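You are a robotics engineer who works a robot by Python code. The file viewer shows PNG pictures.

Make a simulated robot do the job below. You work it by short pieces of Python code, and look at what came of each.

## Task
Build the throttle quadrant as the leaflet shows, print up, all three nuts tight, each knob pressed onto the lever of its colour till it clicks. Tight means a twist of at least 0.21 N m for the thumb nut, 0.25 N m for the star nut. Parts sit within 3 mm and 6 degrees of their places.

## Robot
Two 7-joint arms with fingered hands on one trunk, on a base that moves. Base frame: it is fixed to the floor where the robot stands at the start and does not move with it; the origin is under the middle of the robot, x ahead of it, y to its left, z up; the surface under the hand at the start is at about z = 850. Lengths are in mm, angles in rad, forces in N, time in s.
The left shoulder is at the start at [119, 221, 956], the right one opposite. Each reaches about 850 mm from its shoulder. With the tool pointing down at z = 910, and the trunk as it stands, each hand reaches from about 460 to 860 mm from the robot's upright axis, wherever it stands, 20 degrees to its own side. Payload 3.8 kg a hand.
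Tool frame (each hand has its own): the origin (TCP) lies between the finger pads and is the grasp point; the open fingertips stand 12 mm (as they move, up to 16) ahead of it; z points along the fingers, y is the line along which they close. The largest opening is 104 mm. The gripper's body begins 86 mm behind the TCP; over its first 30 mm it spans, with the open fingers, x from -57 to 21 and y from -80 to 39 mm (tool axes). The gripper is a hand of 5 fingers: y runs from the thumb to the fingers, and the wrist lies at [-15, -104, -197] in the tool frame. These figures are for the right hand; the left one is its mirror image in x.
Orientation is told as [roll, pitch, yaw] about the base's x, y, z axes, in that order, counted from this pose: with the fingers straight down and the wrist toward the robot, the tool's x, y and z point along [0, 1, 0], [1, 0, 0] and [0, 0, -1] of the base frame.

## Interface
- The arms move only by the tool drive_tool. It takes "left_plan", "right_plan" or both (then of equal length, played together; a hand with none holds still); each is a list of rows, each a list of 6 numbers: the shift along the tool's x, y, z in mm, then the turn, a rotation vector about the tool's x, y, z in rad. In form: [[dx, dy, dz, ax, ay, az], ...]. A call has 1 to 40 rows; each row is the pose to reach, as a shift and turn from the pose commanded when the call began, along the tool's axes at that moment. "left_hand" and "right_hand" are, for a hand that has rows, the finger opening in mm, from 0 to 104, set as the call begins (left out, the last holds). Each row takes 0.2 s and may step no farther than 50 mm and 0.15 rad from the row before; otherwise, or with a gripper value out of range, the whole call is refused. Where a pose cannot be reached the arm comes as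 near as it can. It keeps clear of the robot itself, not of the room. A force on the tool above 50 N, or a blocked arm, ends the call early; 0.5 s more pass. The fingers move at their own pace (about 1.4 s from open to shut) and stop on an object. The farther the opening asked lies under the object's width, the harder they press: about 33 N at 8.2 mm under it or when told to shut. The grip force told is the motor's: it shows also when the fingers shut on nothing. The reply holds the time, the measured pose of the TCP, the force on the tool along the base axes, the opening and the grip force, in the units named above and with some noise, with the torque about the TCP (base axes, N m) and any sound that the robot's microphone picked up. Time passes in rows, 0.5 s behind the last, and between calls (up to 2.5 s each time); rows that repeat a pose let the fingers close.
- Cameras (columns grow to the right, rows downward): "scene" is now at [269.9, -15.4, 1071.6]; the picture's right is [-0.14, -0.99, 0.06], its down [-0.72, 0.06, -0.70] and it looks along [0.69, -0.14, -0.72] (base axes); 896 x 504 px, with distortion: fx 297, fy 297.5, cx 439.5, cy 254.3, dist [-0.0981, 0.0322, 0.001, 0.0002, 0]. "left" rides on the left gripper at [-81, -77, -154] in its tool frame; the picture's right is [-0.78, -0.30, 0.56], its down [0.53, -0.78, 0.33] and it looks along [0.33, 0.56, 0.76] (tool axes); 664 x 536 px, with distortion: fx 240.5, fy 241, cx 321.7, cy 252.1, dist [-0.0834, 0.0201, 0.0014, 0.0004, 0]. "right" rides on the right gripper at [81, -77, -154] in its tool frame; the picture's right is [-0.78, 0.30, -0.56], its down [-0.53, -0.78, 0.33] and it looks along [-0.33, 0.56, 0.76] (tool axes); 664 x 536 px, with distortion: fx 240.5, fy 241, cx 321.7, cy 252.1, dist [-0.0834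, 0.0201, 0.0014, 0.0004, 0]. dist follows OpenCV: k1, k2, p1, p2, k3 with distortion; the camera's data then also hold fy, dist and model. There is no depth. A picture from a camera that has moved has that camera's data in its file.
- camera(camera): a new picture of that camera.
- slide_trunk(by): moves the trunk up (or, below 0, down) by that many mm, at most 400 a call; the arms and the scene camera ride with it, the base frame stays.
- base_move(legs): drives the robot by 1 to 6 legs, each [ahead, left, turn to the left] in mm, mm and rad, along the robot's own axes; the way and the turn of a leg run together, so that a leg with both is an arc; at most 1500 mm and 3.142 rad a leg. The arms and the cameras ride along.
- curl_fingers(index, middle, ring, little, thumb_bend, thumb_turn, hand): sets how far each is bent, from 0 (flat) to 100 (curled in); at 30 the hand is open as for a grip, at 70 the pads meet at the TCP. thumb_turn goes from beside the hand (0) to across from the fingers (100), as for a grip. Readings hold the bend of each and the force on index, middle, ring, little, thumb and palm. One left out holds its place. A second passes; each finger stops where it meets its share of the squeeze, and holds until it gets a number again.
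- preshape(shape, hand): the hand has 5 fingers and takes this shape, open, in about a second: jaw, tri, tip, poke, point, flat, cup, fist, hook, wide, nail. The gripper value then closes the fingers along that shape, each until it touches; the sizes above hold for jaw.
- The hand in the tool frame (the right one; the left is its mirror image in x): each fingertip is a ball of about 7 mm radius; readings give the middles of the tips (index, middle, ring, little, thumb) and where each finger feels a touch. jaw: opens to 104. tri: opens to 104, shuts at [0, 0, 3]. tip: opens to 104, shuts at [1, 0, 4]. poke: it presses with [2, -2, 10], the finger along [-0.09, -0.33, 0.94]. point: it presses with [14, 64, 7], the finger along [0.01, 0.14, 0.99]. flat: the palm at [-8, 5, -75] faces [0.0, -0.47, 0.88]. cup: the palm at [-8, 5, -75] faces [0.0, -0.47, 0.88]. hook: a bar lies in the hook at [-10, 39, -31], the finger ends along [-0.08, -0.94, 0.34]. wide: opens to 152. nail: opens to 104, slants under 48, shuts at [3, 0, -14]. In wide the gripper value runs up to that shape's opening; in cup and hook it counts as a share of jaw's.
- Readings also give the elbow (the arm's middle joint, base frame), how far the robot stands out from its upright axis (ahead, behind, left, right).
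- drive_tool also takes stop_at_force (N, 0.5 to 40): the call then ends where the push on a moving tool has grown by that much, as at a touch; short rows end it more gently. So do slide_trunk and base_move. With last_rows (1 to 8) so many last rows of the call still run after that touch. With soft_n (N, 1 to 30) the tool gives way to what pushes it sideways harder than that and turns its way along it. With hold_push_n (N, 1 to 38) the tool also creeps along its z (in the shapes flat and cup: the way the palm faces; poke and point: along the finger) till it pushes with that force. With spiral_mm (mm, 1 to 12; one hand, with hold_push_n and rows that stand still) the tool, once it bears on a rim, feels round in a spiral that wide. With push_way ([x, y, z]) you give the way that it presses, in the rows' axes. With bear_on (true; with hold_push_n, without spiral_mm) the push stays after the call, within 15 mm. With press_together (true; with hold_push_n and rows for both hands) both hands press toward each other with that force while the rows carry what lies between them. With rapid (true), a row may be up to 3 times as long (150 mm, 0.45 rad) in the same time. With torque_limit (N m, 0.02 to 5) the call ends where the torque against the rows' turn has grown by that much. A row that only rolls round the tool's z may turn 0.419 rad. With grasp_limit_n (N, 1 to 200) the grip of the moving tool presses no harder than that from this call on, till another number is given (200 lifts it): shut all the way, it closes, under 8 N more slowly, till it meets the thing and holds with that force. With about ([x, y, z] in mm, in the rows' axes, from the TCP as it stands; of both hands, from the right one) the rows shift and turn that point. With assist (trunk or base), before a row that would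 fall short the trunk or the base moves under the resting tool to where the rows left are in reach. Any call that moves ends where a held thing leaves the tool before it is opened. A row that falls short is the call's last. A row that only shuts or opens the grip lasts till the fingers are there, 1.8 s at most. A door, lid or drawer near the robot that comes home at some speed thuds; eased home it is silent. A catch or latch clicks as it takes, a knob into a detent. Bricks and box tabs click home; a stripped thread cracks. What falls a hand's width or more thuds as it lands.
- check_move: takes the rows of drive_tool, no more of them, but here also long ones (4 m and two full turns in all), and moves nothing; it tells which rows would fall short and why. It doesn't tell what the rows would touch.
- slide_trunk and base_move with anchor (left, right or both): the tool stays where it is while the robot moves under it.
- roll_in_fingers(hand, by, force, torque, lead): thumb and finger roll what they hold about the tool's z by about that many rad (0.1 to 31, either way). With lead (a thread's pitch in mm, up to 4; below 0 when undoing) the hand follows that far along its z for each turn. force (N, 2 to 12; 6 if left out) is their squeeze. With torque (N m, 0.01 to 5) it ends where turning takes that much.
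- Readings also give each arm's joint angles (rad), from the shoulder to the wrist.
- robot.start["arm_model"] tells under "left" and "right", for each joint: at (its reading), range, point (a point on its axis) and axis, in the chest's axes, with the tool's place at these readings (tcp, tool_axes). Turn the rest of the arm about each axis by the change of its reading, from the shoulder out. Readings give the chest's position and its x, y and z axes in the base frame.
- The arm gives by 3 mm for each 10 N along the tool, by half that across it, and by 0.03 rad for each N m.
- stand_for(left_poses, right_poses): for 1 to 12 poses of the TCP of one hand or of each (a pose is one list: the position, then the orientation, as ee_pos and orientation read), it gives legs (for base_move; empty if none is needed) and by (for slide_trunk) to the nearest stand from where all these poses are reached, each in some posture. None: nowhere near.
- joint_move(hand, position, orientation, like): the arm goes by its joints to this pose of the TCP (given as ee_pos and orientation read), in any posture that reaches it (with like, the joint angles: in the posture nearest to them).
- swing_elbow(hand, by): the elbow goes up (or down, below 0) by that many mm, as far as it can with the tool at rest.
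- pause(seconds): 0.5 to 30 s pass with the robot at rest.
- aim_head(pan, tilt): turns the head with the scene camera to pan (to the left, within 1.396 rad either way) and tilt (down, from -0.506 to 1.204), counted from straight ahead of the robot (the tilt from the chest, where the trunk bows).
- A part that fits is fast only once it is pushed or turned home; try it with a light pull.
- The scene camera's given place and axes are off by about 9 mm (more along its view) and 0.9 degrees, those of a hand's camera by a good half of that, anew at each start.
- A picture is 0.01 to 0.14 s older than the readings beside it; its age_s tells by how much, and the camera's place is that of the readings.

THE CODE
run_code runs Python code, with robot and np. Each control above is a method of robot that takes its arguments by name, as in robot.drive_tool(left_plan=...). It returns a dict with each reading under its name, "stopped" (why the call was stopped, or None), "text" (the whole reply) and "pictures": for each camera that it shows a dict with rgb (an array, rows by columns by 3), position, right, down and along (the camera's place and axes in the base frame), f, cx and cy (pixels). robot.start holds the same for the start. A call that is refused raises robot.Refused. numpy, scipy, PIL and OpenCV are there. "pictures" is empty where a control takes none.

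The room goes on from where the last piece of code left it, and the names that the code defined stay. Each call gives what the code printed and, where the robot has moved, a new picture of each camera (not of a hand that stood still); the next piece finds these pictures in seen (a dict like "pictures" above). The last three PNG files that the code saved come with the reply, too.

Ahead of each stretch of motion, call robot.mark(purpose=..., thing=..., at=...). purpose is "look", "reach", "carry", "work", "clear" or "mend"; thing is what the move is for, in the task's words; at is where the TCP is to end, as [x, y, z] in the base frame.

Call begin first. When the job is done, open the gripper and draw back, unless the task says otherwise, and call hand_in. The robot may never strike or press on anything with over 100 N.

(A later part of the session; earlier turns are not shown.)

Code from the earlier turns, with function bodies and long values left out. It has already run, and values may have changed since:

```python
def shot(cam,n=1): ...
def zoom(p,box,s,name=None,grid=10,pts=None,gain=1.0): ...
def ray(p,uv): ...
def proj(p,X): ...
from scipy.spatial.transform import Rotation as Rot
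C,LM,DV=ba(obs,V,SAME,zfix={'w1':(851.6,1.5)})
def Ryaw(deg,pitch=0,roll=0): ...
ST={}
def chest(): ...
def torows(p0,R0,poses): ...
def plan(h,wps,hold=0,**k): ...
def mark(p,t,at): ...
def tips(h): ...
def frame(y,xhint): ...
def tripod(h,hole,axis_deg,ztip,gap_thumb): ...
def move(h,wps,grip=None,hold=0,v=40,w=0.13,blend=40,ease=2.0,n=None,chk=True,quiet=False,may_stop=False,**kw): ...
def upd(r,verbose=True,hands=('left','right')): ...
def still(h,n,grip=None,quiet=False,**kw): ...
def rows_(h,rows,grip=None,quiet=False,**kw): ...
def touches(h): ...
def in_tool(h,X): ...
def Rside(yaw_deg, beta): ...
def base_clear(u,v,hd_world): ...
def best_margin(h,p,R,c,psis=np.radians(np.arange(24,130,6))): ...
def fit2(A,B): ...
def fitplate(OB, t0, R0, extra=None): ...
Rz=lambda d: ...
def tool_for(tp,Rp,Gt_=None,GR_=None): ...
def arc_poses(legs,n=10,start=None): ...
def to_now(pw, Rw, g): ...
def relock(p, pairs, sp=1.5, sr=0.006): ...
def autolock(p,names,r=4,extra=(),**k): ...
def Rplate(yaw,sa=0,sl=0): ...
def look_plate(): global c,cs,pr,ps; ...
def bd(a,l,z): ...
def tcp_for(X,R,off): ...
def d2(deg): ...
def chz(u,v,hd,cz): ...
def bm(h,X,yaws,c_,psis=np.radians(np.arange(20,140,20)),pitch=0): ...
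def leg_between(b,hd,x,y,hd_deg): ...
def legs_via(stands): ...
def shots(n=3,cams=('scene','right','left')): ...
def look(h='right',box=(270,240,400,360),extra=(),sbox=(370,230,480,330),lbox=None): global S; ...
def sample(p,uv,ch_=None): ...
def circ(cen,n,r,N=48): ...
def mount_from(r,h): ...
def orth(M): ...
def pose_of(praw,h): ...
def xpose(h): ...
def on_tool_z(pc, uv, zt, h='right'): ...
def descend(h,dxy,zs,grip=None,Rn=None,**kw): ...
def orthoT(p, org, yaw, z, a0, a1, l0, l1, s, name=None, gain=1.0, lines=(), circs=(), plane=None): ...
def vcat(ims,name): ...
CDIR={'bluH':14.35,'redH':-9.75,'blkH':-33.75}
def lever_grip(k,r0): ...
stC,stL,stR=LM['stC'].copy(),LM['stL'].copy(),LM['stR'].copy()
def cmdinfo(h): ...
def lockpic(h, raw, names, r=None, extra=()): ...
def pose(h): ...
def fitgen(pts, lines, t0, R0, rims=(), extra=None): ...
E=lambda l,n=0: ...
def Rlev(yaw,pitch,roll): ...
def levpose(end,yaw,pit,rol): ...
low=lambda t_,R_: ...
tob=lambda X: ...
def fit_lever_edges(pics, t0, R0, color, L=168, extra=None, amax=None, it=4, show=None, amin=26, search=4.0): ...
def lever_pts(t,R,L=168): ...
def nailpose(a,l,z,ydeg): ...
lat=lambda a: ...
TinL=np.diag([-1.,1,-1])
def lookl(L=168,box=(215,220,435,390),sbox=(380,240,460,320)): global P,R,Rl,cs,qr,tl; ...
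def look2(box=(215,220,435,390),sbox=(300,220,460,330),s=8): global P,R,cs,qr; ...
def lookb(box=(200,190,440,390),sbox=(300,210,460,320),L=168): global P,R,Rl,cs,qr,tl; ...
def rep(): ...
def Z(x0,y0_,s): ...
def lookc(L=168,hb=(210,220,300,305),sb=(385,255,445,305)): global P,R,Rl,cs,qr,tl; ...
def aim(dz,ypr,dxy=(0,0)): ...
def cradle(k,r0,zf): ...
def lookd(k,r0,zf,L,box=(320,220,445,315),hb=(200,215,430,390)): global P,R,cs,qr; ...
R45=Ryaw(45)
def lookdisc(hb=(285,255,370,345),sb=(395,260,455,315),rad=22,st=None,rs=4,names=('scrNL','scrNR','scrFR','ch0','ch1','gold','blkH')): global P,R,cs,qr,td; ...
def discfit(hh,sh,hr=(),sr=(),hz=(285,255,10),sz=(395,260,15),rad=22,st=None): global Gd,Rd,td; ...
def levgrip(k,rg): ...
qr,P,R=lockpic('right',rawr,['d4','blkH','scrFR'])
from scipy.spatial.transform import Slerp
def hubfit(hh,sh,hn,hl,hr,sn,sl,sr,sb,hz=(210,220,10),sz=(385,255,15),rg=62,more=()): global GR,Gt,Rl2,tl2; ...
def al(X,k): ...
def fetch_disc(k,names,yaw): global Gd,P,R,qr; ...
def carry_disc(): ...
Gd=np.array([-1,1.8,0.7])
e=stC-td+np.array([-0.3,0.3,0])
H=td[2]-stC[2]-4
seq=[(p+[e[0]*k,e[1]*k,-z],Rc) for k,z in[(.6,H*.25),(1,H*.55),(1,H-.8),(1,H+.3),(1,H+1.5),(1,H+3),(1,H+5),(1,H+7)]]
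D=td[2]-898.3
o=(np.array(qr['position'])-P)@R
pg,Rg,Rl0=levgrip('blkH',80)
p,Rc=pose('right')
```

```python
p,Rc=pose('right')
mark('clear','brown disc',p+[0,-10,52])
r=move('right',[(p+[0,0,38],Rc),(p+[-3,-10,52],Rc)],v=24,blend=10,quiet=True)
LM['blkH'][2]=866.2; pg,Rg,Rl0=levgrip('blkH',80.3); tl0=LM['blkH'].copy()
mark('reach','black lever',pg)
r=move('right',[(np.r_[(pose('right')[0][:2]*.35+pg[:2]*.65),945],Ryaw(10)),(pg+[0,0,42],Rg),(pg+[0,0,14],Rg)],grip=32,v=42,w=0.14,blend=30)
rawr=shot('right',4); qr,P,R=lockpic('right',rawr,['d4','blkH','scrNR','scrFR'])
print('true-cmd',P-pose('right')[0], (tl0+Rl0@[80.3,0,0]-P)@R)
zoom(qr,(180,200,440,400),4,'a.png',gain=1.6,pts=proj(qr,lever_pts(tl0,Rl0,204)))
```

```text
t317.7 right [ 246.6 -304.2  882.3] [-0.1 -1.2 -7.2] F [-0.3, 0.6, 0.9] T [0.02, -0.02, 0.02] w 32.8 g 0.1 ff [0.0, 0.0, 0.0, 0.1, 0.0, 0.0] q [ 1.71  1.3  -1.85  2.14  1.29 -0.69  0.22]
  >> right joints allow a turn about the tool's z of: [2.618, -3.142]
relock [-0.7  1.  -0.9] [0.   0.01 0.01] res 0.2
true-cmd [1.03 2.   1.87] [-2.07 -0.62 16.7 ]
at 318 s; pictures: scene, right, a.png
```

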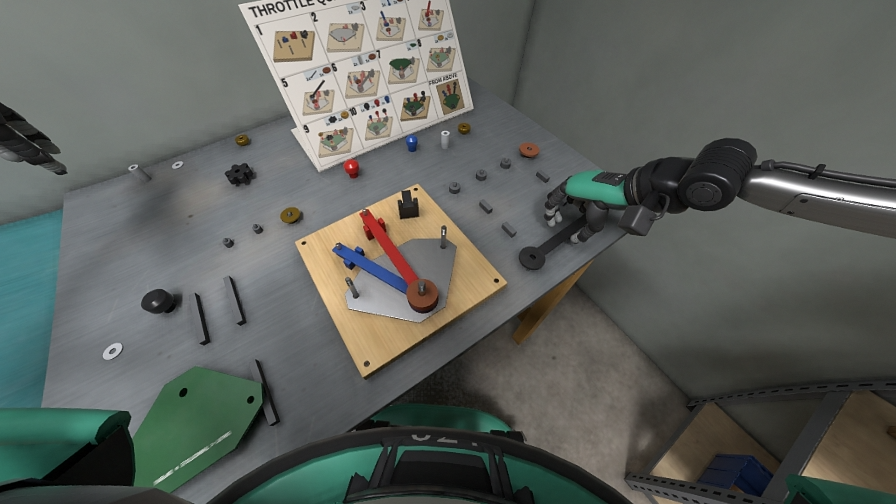

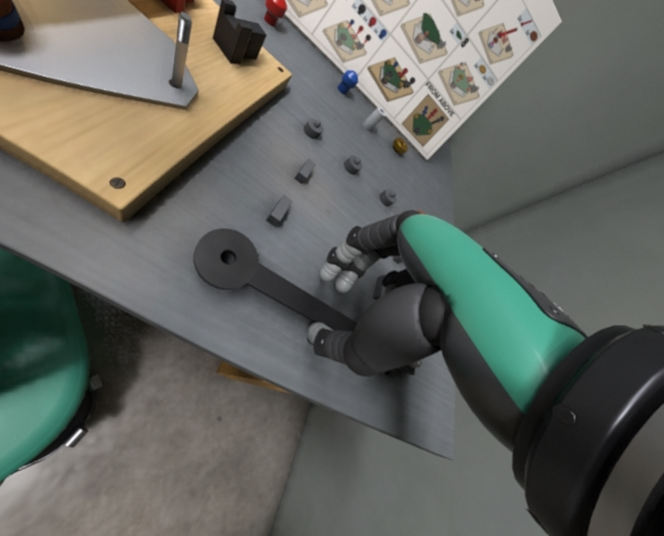

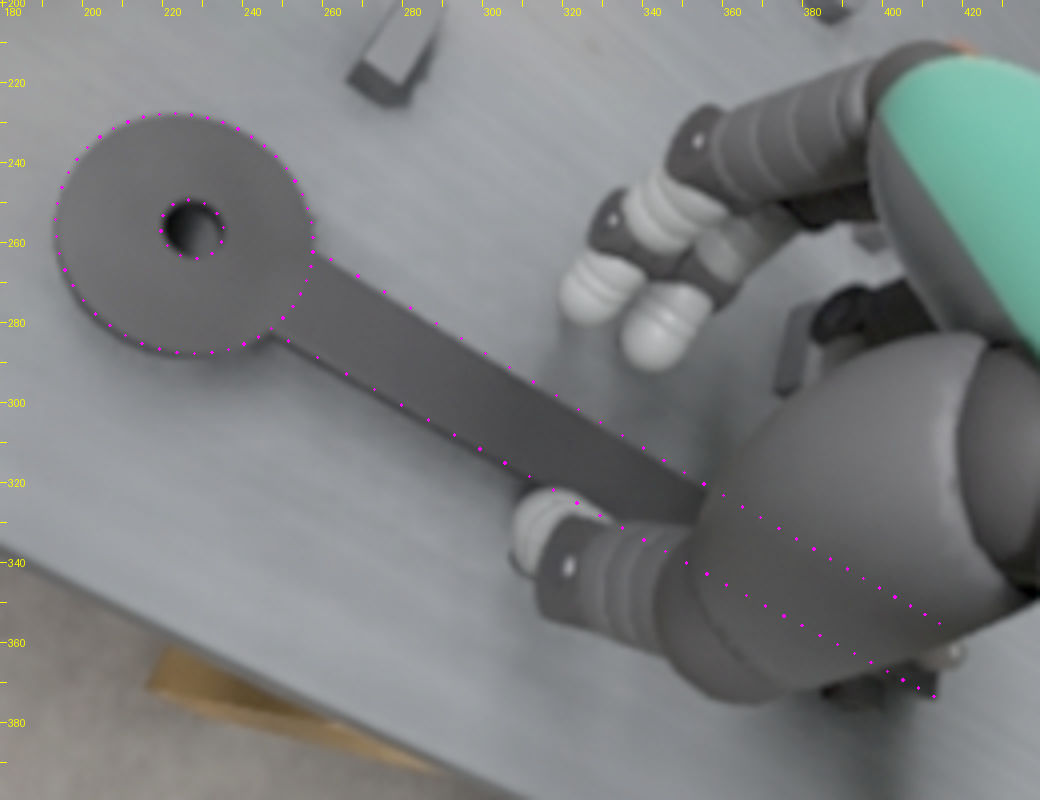

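```python
p,Rc=pose('right'); off=P-p
r=move('right',[(pg-off,Rg)],grip=27,v=8,quiet=True)
rawr=shot('right',4); qr,P,R=lockpic('right',rawr,['blkH','scrFR','scrNR'])
e=(tl0+Rl0@[80.3,0,0]-P)@R-np.array([0,0.3,0.8]); print('err',e); assert np.abs(e).max()<2.5
r=rows_('right',[[*map(float,e),0,0,0]]*6,grip=0,grasp_limit_n=5.5)
rawr=shot('right',4); qr,P,R=lockpic('right',rawr,['scrFR','scrNR'])
Gt=(tl0-P)@R; GR=R.T@Rl0; print(Gt,cmdinfo('right')[2][[0,1,4]])
zoom(qr,(180,200,440,400),4,'a.png',gain=1.6,pts=proj(qr,lever_pts(tl0,Rl0,204)))
```

```text
relock [-0.6  1.8 -1.2] [0.01 0.02 0.  ] res 0.27
err [ 0.76  0.35 -0.78]
t320.8 right [ 246.  -306.2  865.6] [-0.1 -1.2 -7.2] F [-1.1, -0.2, 0.2] T [0.01, 0.02, 0.02] w 14.6 g 5.5 ff [3.2, 1.9, 0.1, 0.0, 5.1, 0.0] q [ 1.73  1.29 -1.92  2.12  1.26 -0.64  0.22]
  >> left_mean force: [0.02, 0.25, -0.03]
  >> right_mean force: [-0.13, -0.27, -0.06]
  >> right_touch: [[9.4, 9.5, 3.4], [-8.8, 9.2, 3.3], -, -, [0.3, -8.8, 3.0]]
  >> right joints allow a turn about the tool's z of: [2.618, -3.142]
relock [-1.4  1.9 -1.1] [0.01 0.02 0.01] res 0.15
[80.35  0.91  0.38] [[  8.67  13.91   4.19]
 [ -8.98  15.21   4.19]
 [  0.08 -15.06   2.94]]
at 321 s; pictures: scene, right, a.png
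```

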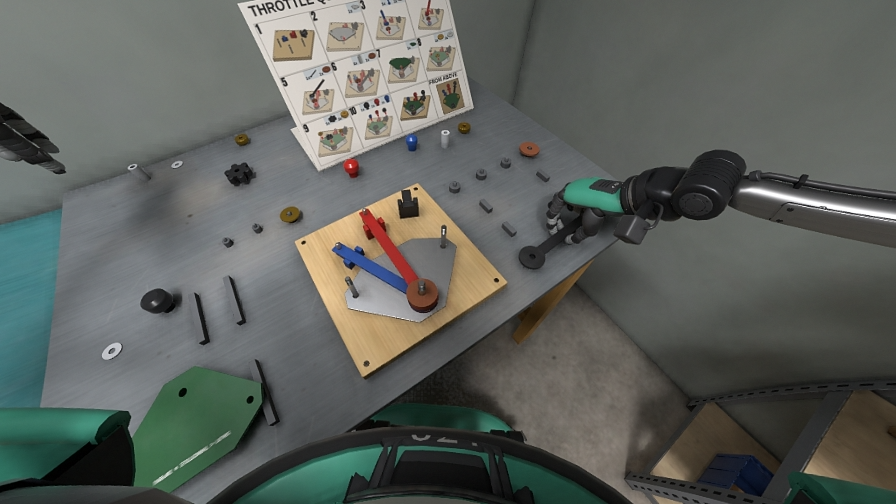

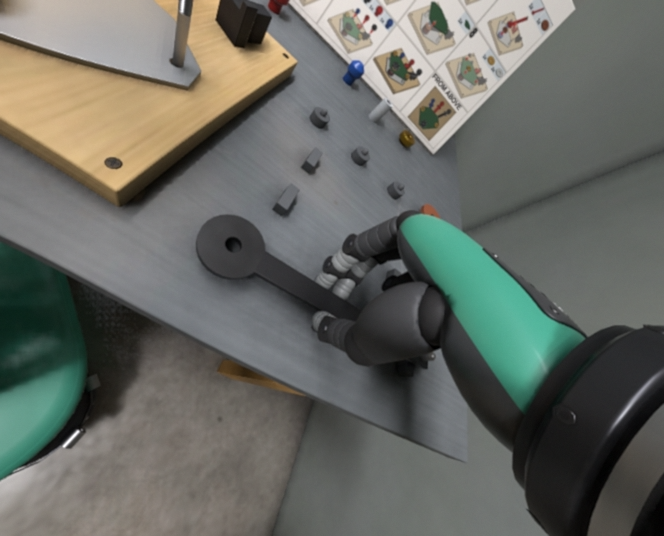

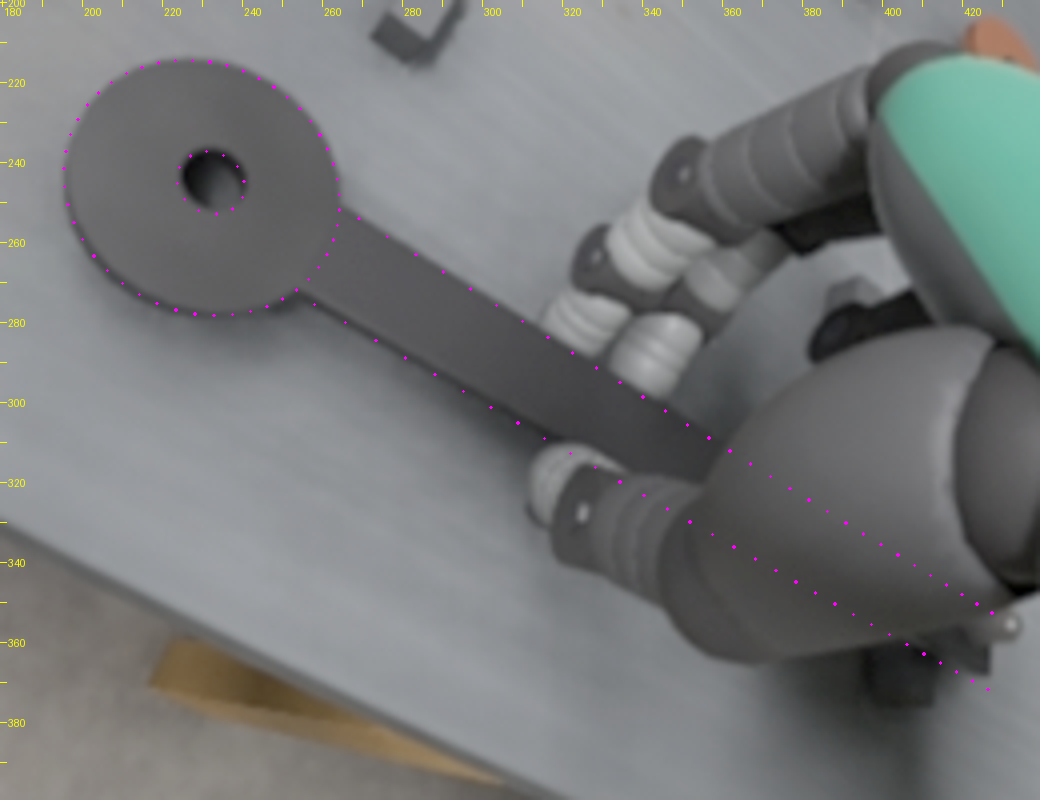

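```python
p,Rc=pose('right'); Rt=Rlev(CDIR['blkH'],0,0); pn,Rn=tool_for(stC+[0,0,10],Rt)
mark('carry','black lever',pn-[0,0,32])
r=move('right',[(p+[0,0,10],Rc),(p+[8,0,30],Rc)],v=12,blend=8)
rawr=shot('right',4); qr,P,R=lockpic('right',rawr,['scrFR','scrNR'])
zoom(qr,(180,200,440,400),4,'a.png',gain=1.6,pts=proj(qr,lever_pts(P+R@Gt,R@GR,204)))
```

```text
t322.3 right [ 254.9 -306.7  896.9] [-0.1 -1.2 -7.2] F [0.7, -0.2, -0.3] T [0.03, -0.03, 0.05] w 14.5 g 4.8 ff [2.9, 2.1, 0.0, 0.0, 5.1, 0.1] q [ 1.77  1.29 -1.87  2.14  1.33 -0.71  0.22]
  >> right_touch: [[9.5, 9.2, 4.1], [-8.8, 8.7, 3.3], -, -, [0.1, -9.0, 2.4]]
  >> right joints allow a turn about the tool's z of: [2.618, -3.142]
relock [-0.1  2.6 -1. ] [0.01 0.02 0.  ] res 0.38
at 322 s; pictures: scene, right, a.png
```

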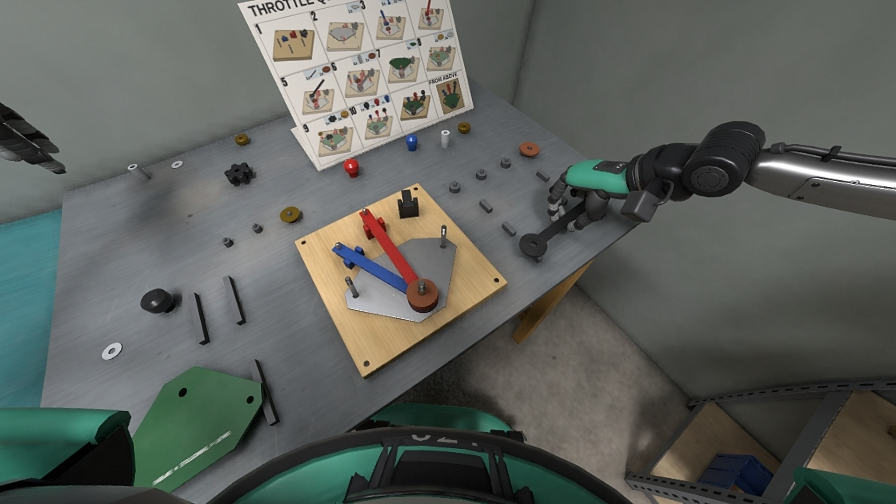

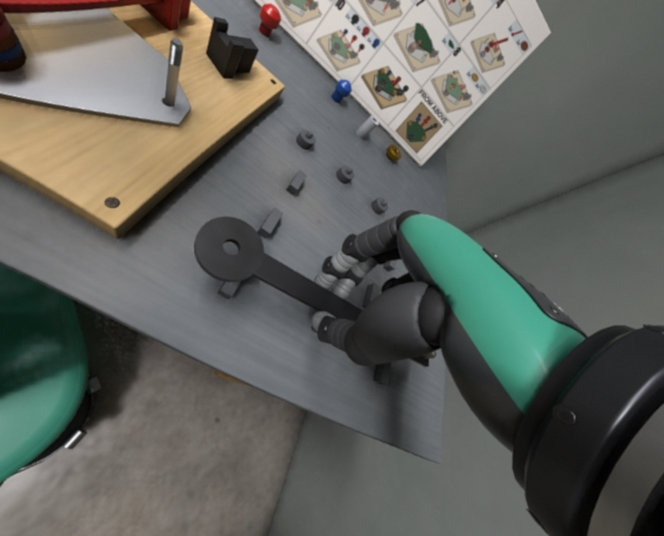

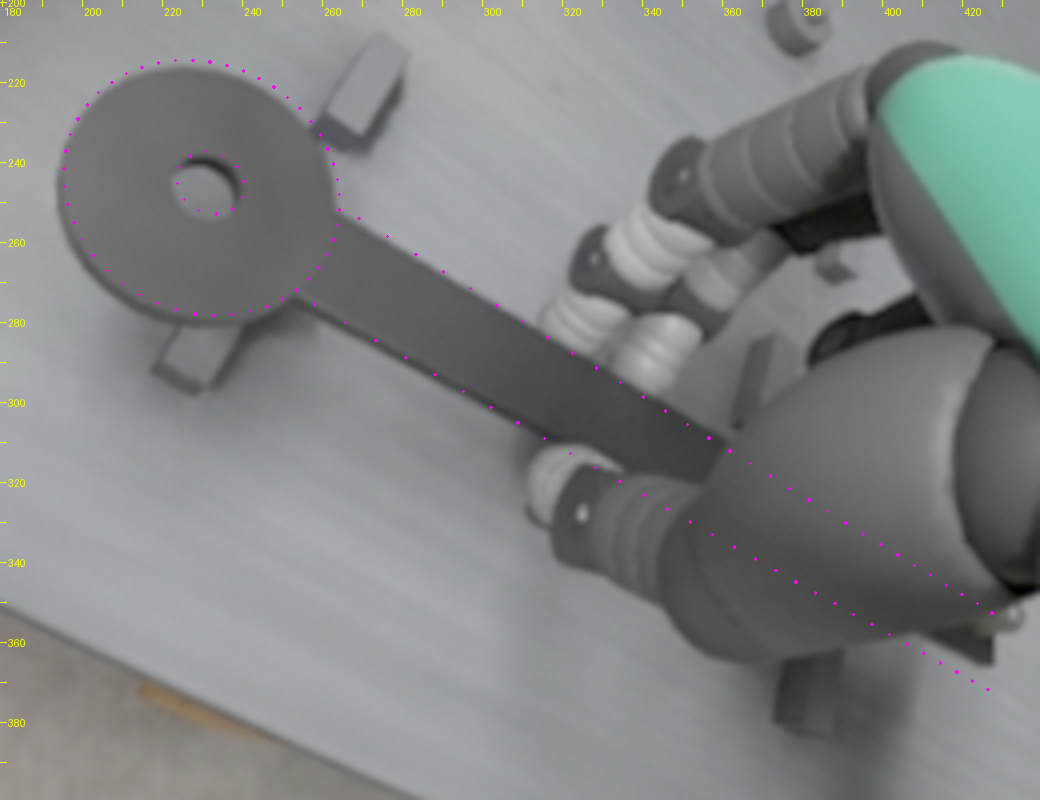

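```python
h=Z(180,200,4); tl,Rl=P+R@Gt,R@GR
pts=[(qr,(0,0,0),h(206,188),1.5),(qr,(204,-9,0),h(993,665),1),(qr,(20.1,9,0),h(336,215),.7),(qr,(20.1,-9,0),h(295,293),.5)]
lines=[(qr,*E(9),h(520,318),1),(qr,*E(9),h(720,438),1),(qr,*E(-9),h(520,412),.7)]
rims=[(qr,(0,0,0),22,h(*x),1) for x in[(185,66),(300,118),(62,190),(210,318),(100,272)]]
tl2,Rl2,f=fitgen(pts,lines,tl,Rl,rims,extra=lambda t,R_:np.r_[((t+R_@[80,0,0]-tl-Rl@[80,0,0])@R)*[1,.3,1.5],Rot.from_matrix(R_@Rl.T).as_rotvec()@Rl[:,0]*10])
Gt=(tl2-P)@R; GR=R.T@Rl2; print(Gt,Rot.from_matrix(TinL@GR).as_euler('ZYX',degrees=True),f.round(1))
p,Rc=pose('right'); Rt=Rlev(CDIR['blkH'],-0.5,0); pn,Rn=tool_for(stC+[0,0,11],Rt); pn=pn-np.array([0.5,-1,0.8])
sl=Slerp([0,1],Rot.from_matrix([Rc,Rn]))
r=move('right',[(p+[22,20,62],sl(.1).as_matrix()),(pn+[-10,-25,24],sl(.92).as_matrix()),(pn+[0,0,8],Rn),(pn,Rn)],v=24,w=0.085,blend=25)
HB=(186,203,276,288); SB=(385,250,445,305)
lookc(204,HB,SB)
zoom(qr,(395,340,445,380),16,'c.png',gain=1.5,pts=proj(qr,np.r_[lever_pts(tl,Rl,204)]))
```

```text
[80.46 -0.26  0.44] [ 1.8   0.   -3.94] [ 0.4 -0.  -0.2  0.4 -0.1 -1.1 -0.1  0.2  0.1  0.8 -0.8  0.3  0.6 -0.3 -0.3  0.1  0.1  0.4 -0.  -0.5]
t326.1 right [391.3 -87.4 937.8] [-0.5 -3.8 54.7] F [0.6, -0.1, -1.1] T [0.01, 0.03, 0.06] w 15.2 g 5.3 ff [2.8, 2.1, 0.0, 0.0, 4.9, 0.0] q [ 1.69  0.59 -1.66  1.87  1.96 -0.88 -0.68]
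  >> right_touch: [[8.8, 9.0, 4.3], [-8.1, 9.0, 1.9], -, -, [-0.1, -9.1, 3.2]]
  >> right joints allow a turn about the tool's z of: [3.142, -2.618]
relock [ 0.1 -0.5 -1.2] [-0.01  0.    0.01] res 0.18
relock [-0.4 -0.4  0.5] [-0.02  0.01  0.04] res 0.12
hole-stud [-0.96  0.45 11.05] ypr [-33.7  -0.5  -0. ] true-cmd [-0.46 -0.46  0.83]
at 326 s; pictures: scene, right, a.png, b.png, c.png
```

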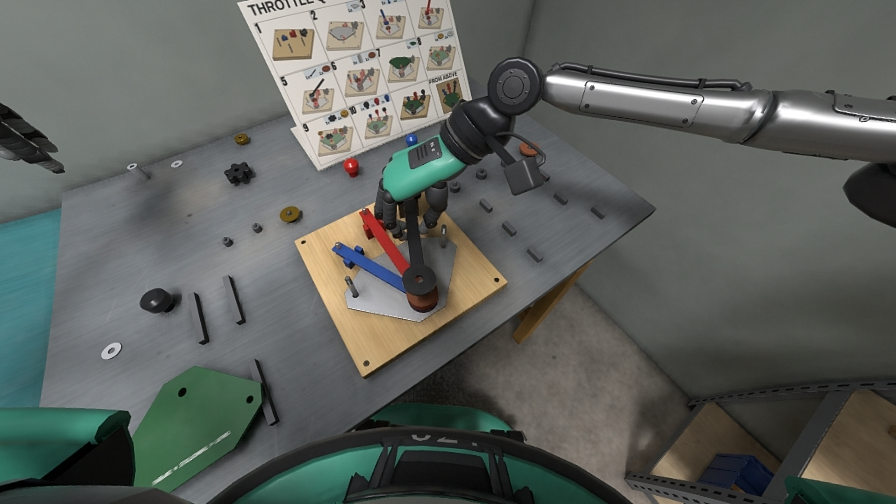

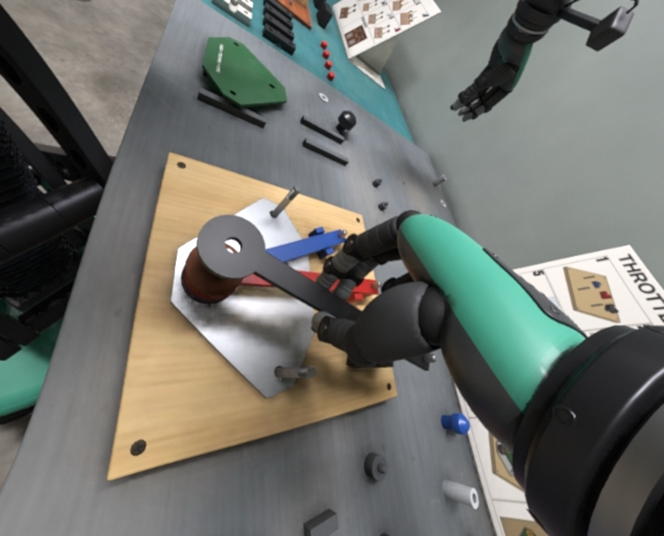

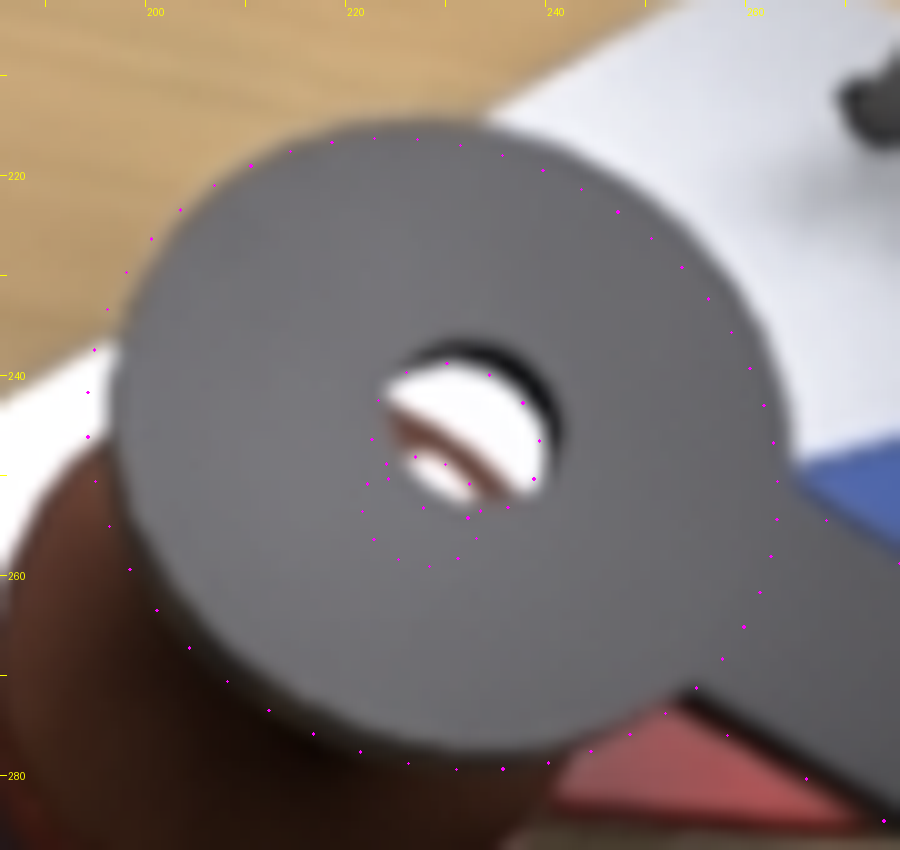

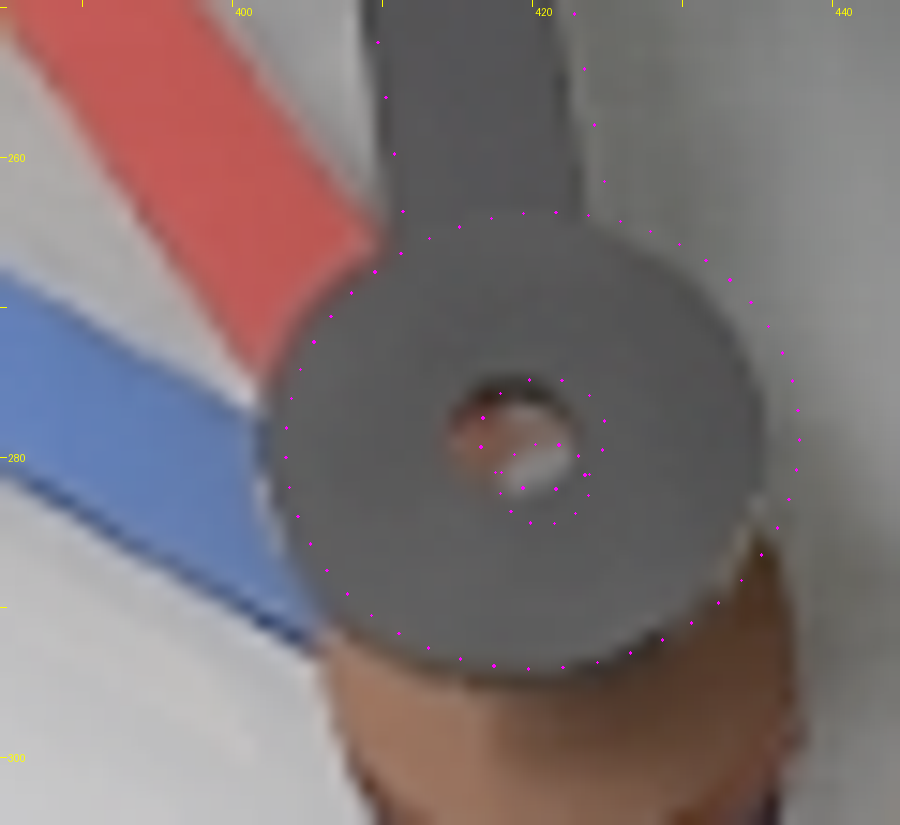

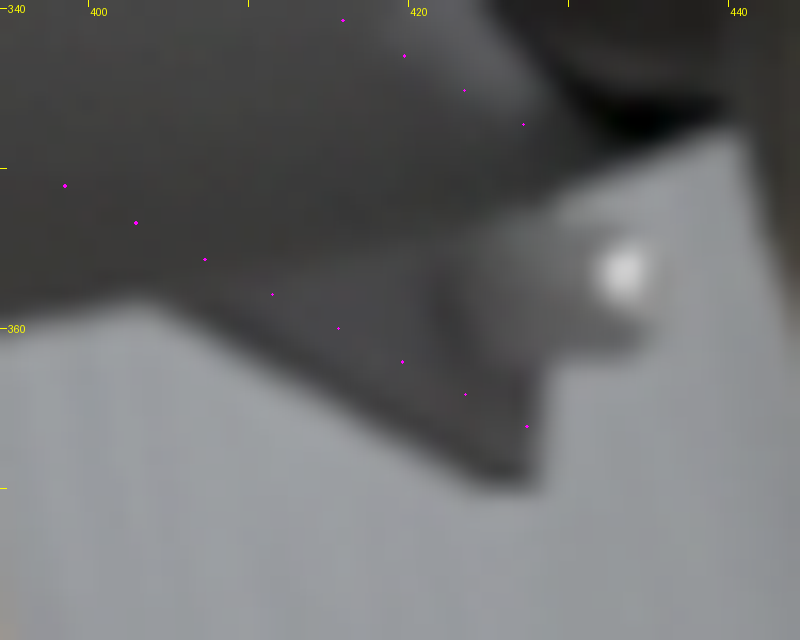

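```python
hubfit((474.5,424.5),(512.5,434.5),[(800,478),(690,690)],[(895,548),(890,810)],[(410,118),(620,180),(730,280),(785,400),(118,400),(180,580),(320,705),(490,750),(600,725)],(588,222),[(566,90),(372,90)],[(765,420),(258,440),(700,280),(320,290),(520,668)],(520,690),hz=(186,203,10),sz=(385,250,15),rg=80,more=[(qr,(204,-9,0),Z(395,340,16)(542,490),1)])
def aim(dz,ypr,dxy=(0,0)):
    p,Rc=pose('right'); off=P-p; dR=R@Rc.T; Rt=Rlev(*ypr)
    pa,Rn=tool_for(stC+[dxy[0],dxy[1],dz]+Rt@[0,0,6],Rt); return pa-off,dR.T@Rn
y_,p_,r_=Rot.from_matrix(Rl2).as_euler('ZYX',degrees=True)
p,Rc=pose('right'); pa,Rn=aim(4.0,(CDIR['blkH']+0.1,p_,r_))
r=rows_('right',torows(p,Rc,[((p+pa)/2,Rot.from_matrix([Rc,Rn]).mean().as_matrix()),(pa,Rn),(pa-[0,0,1.2],Rn),(pa-[0,0,2.4],Rn)]))
lookc(204,HB,SB)
zoom(qr,(395,340,445,380),16,'c.png',gain=1.5,pts=proj(qr,np.r_[lever_pts(tl,Rl,204)]))
```

```text
top-stud [ 0.89  2.09 10.3 ] [-35.36  -0.97   1.61] rms 0.28 max 0.6
bottom hole - stud [1.07 2.17 4.31]
[79.91  2.09  1.36] [ 0.15 -0.6  -2.29]
t327.1 right [391.2 -88.3 934.2] [-0.4 -4.1 56.3] F [-1.0, -1.4, -0.4] T [0.01, -0.02, 0.01] w 15.2 g 5.7 ff [2.9, 2.1, 0.0, 0.1, 4.9, 0.0] q [ 1.68  0.58 -1.65  1.85  1.98 -0.9  -0.72]
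  >> right_touch: [[8.9, 9.8, 3.8], [-8.9, 9.4, 2.3], -, -, [-0.3, -9.3, 3.0]]
  >> right joints allow a turn about the tool's z of: [3.142, -2.618]
relock [-0.7 -0.1 -0.2] [-0.01  0.01  0.  ] res 0.21
relock [-0.5 -0.5  0.6] [-0.03  0.    0.05] res 0.15
hole-stud [ 0.71 -0.73  7.34] ypr [-33.7  -0.9   1.7] true-cmd [ 0.67 -1.23  0.31]
at 327 s; pictures: scene, a.png, b.png, c.png
```

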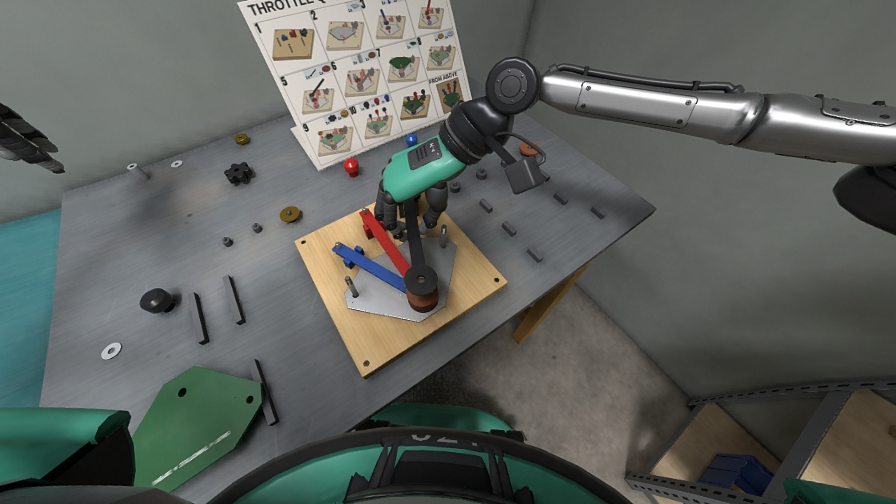

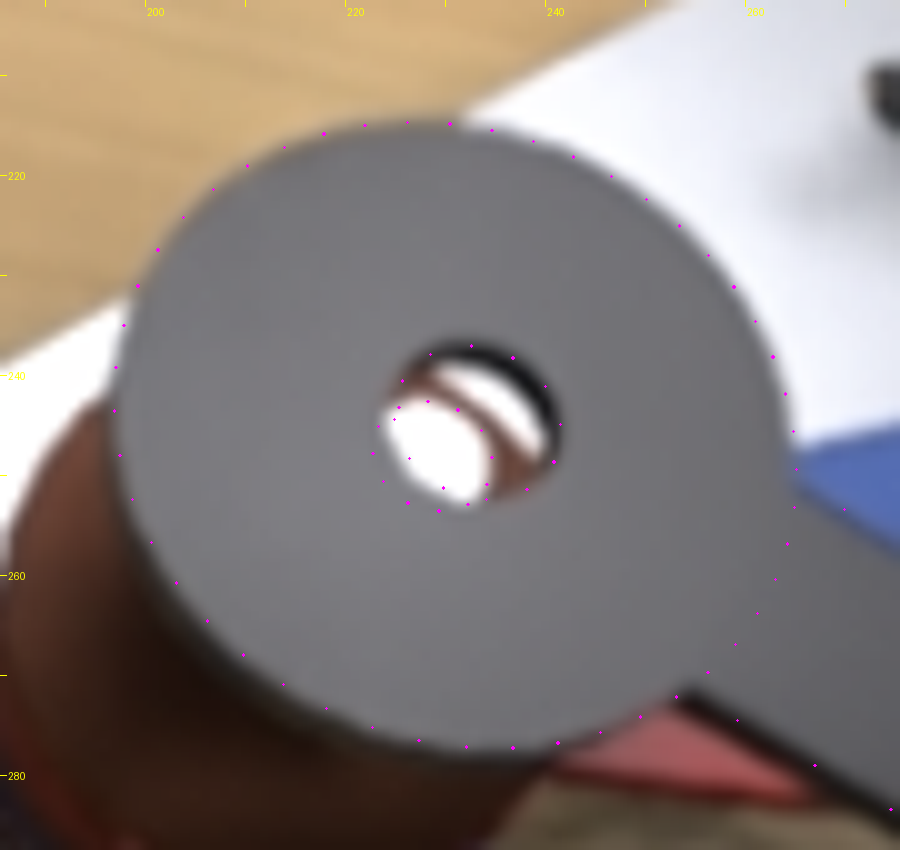

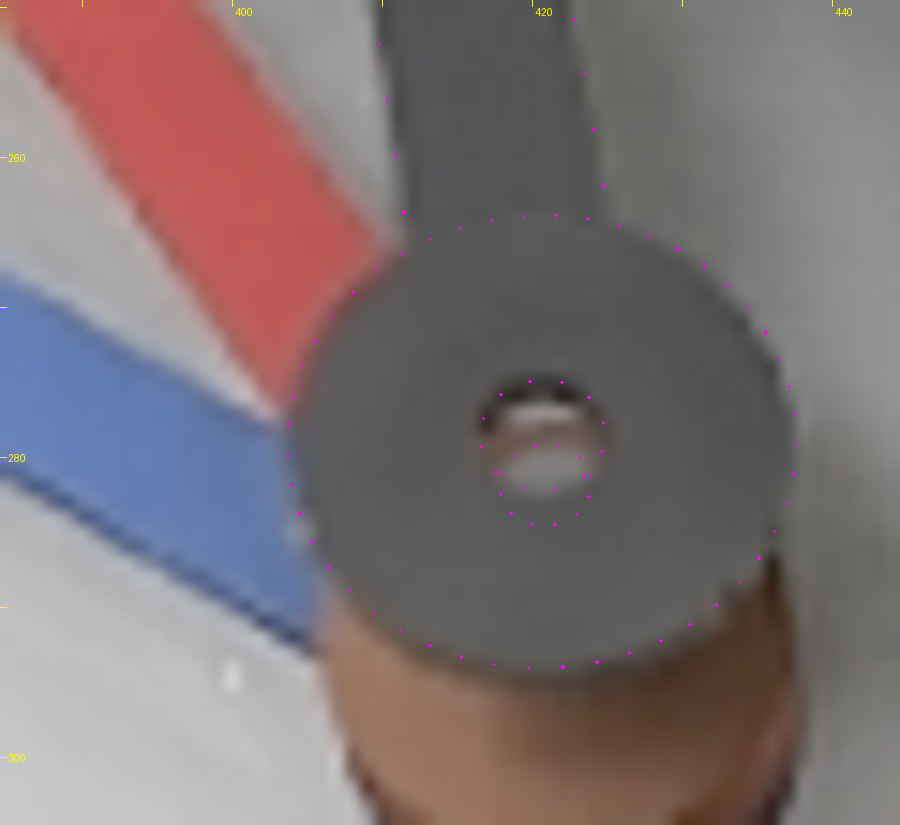

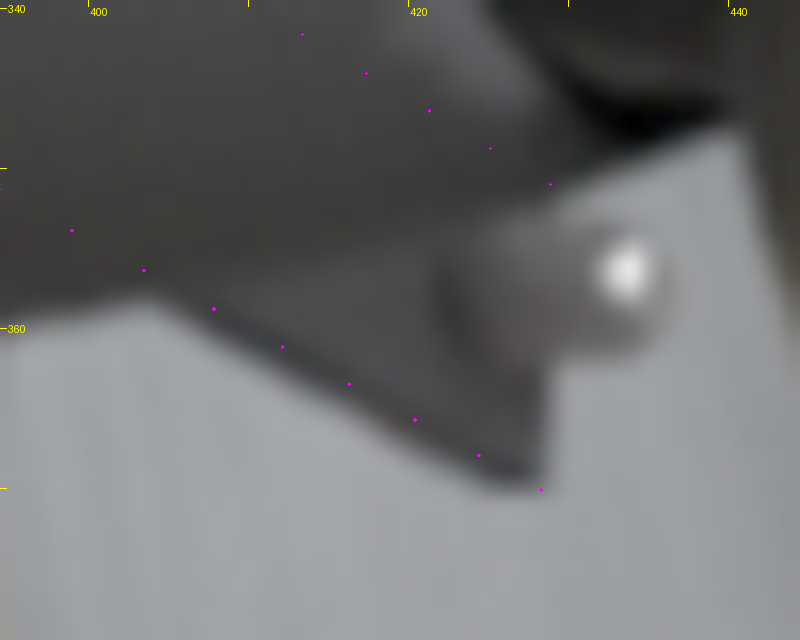

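```python
Gt_free,GR_free=Gt.copy(),GR.copy()
r=descend('right',(-0.8,0.55),[0.1,0.5,1.2,2.1,3.1,4.1,5])
lookc(204,HB,SB)
```

```text
t328.7 right [389.  -87.2 929.4] [-0.5 -3.8 56.3] F [-0.7, 0.6, -1.0] T [0.02, -0.01, -0.01] w 15.2 g 5.7 ff [2.8, 2.1, 0.0, 0.1, 4.9, 0.1] q [ 1.67  0.58 -1.66  1.85  1.97 -0.89 -0.72]
  >> right_touch: [[8.7, 9.1, 3.3], [-9.0, 10.0, 2.7], -, -, [0.0, -9.2, 3.2]]
  >> right joints allow a turn about the tool's z of: [3.142, -2.618]
relock [-0.1  1.1 -0.7] [ 0.    0.   -0.02] res 0.26
relock [-0.5 -0.5  0.7] [-0.02  0.01  0.04] res 0.15
hole-stud [-0.13  0.12  2.77] ypr [-33.6  -1.    1.6] true-cmd [ 0.61 -0.9   0.8 ]
at 329 s; pictures: scene, right, a.png, b.png
```

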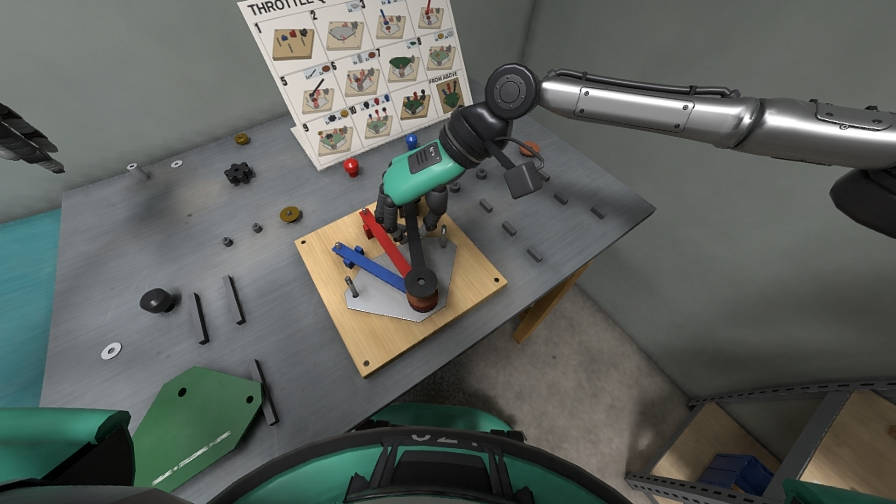

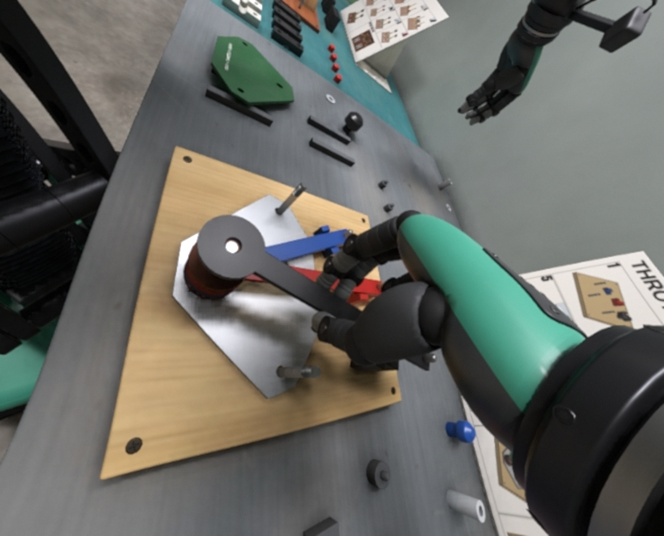

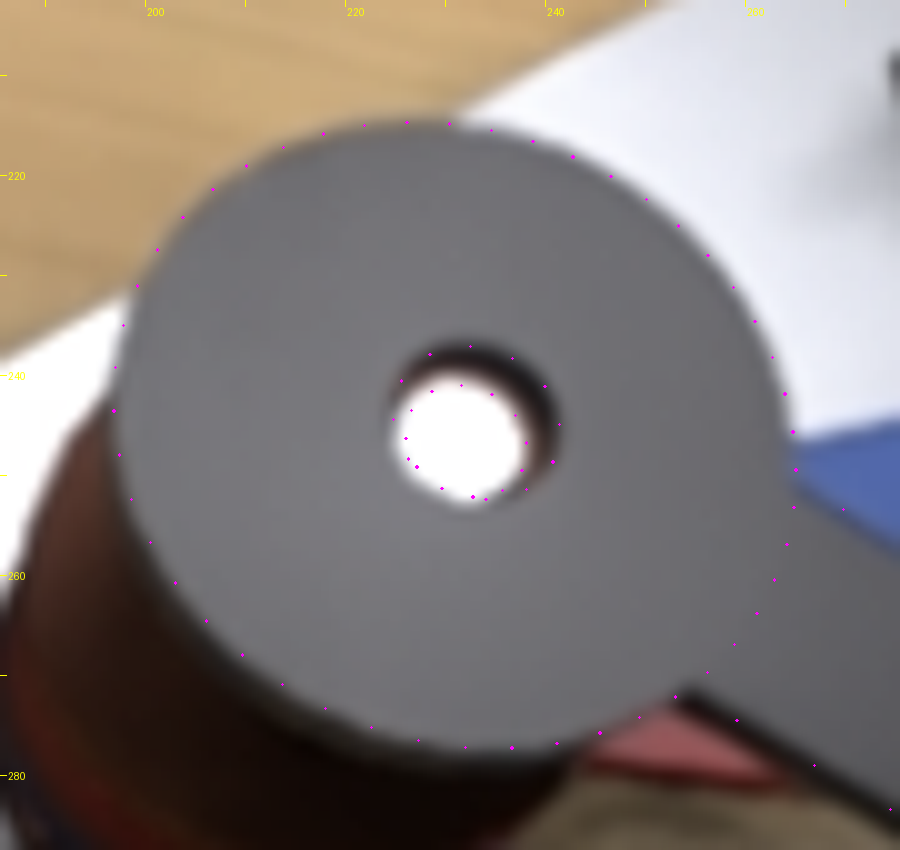

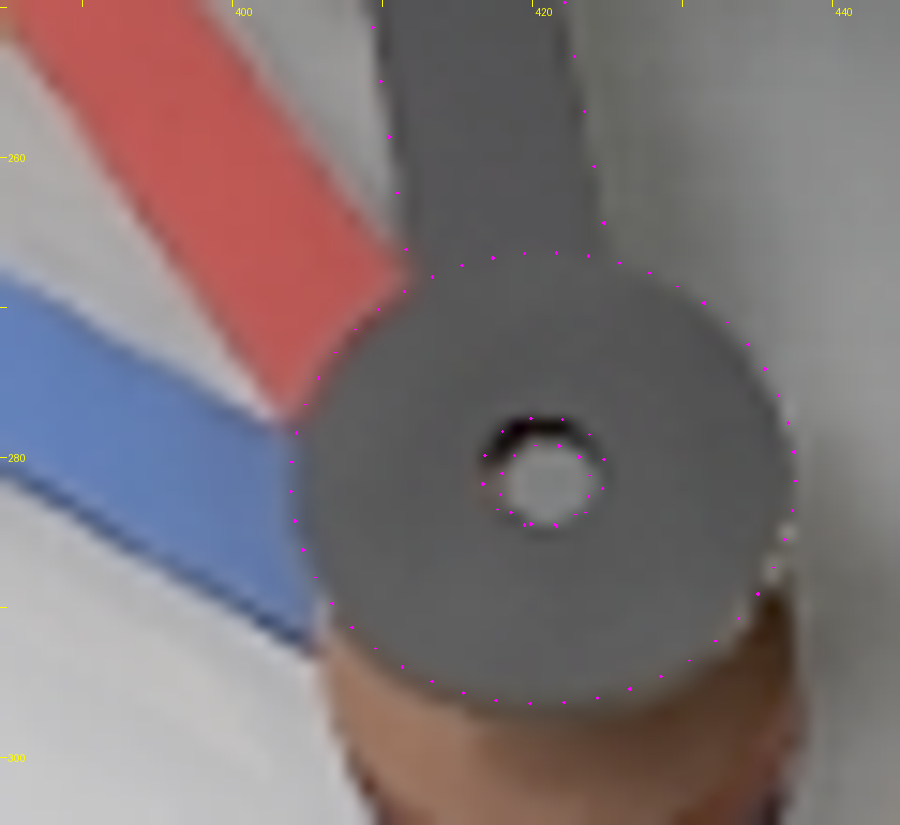

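```python
r=descend('right',(0.1,0.1),[1.2,3,5.5,8,10.5,13,15.5,18,20,21.5],stop_at_force=4)
lookc(204,HB,(385,255,445,310))
r=still('right',2,grip=23)
lookd('blkH',160,898,204,box=(350,180,470,320),hb=(180,200,440,390))
```

```text
t331.2 right [390.4 -87.5 908.6] [-0.5 -3.8 56.2] F [0.1, -1.0, -0.4] T [0.0, -0.03, -0.02] w 13.9 g 5.5 ff [2.8, 2.0, 0.0, 0.0, 4.9, 0.0] q [ 1.64  0.57 -1.69  1.84  1.95 -0.86 -0.74]
  >> right_touch: [[8.3, 8.7, 3.8], [-9.4, 9.2, 2.9], -, -, [-1.5, -8.7, 3.6]]
  >> right joints allow a turn about the tool's z of: [3.142, -2.618]
relock [ 0.9 -0.9 -1.2] [-0.02  0.    0.01] res 0.25
relock [-0.3 -0.4  0.5] [-0.03  0.02  0.03] res 0.2
hole-stud [ -0.2    0.52 -19.18] ypr [-33.8  -1.    1.7] true-cmd [ 0.24 -0.74  0.66]
t332.9 right [390.6 -87.5 908.2] [-0.5 -3.8 56.3] F [-0.2, -0.4, -0.2] T [0.0, -0.02, 0.0] w 21.4 g 0.1 ff [0.0, 0.0, 0.1, 0.1, 0.0, 0.0] q [ 1.64  0.57 -1.69  1.84  1.95 -0.86 -0.75]
  >> left_mean force: [0.38, 0.07, 0.0]
  >> right_mean force: [0.0, 0.11, -0.35]
  >> right joints allow a turn about the tool's z of: [3.142, -2.618]
relock [ 0.8 -0.7 -1.2] [-0.02  0.    0.  ] res 0.22
relock [-0.3 -0.4  0.4] [-0.02  0.01  0.03] res 0.19
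tips along,lat,z [(np.float64(70.8), np.float64(17.6), np.float64(904.3)), (np.float64(88.8), np.float64(17.5), np.float64(905.4)), (np.float64(79.3), np.float64(-20.4), np.float64(903.5))]
at 333 s; pictures: scene, right, a.png, b.png
```

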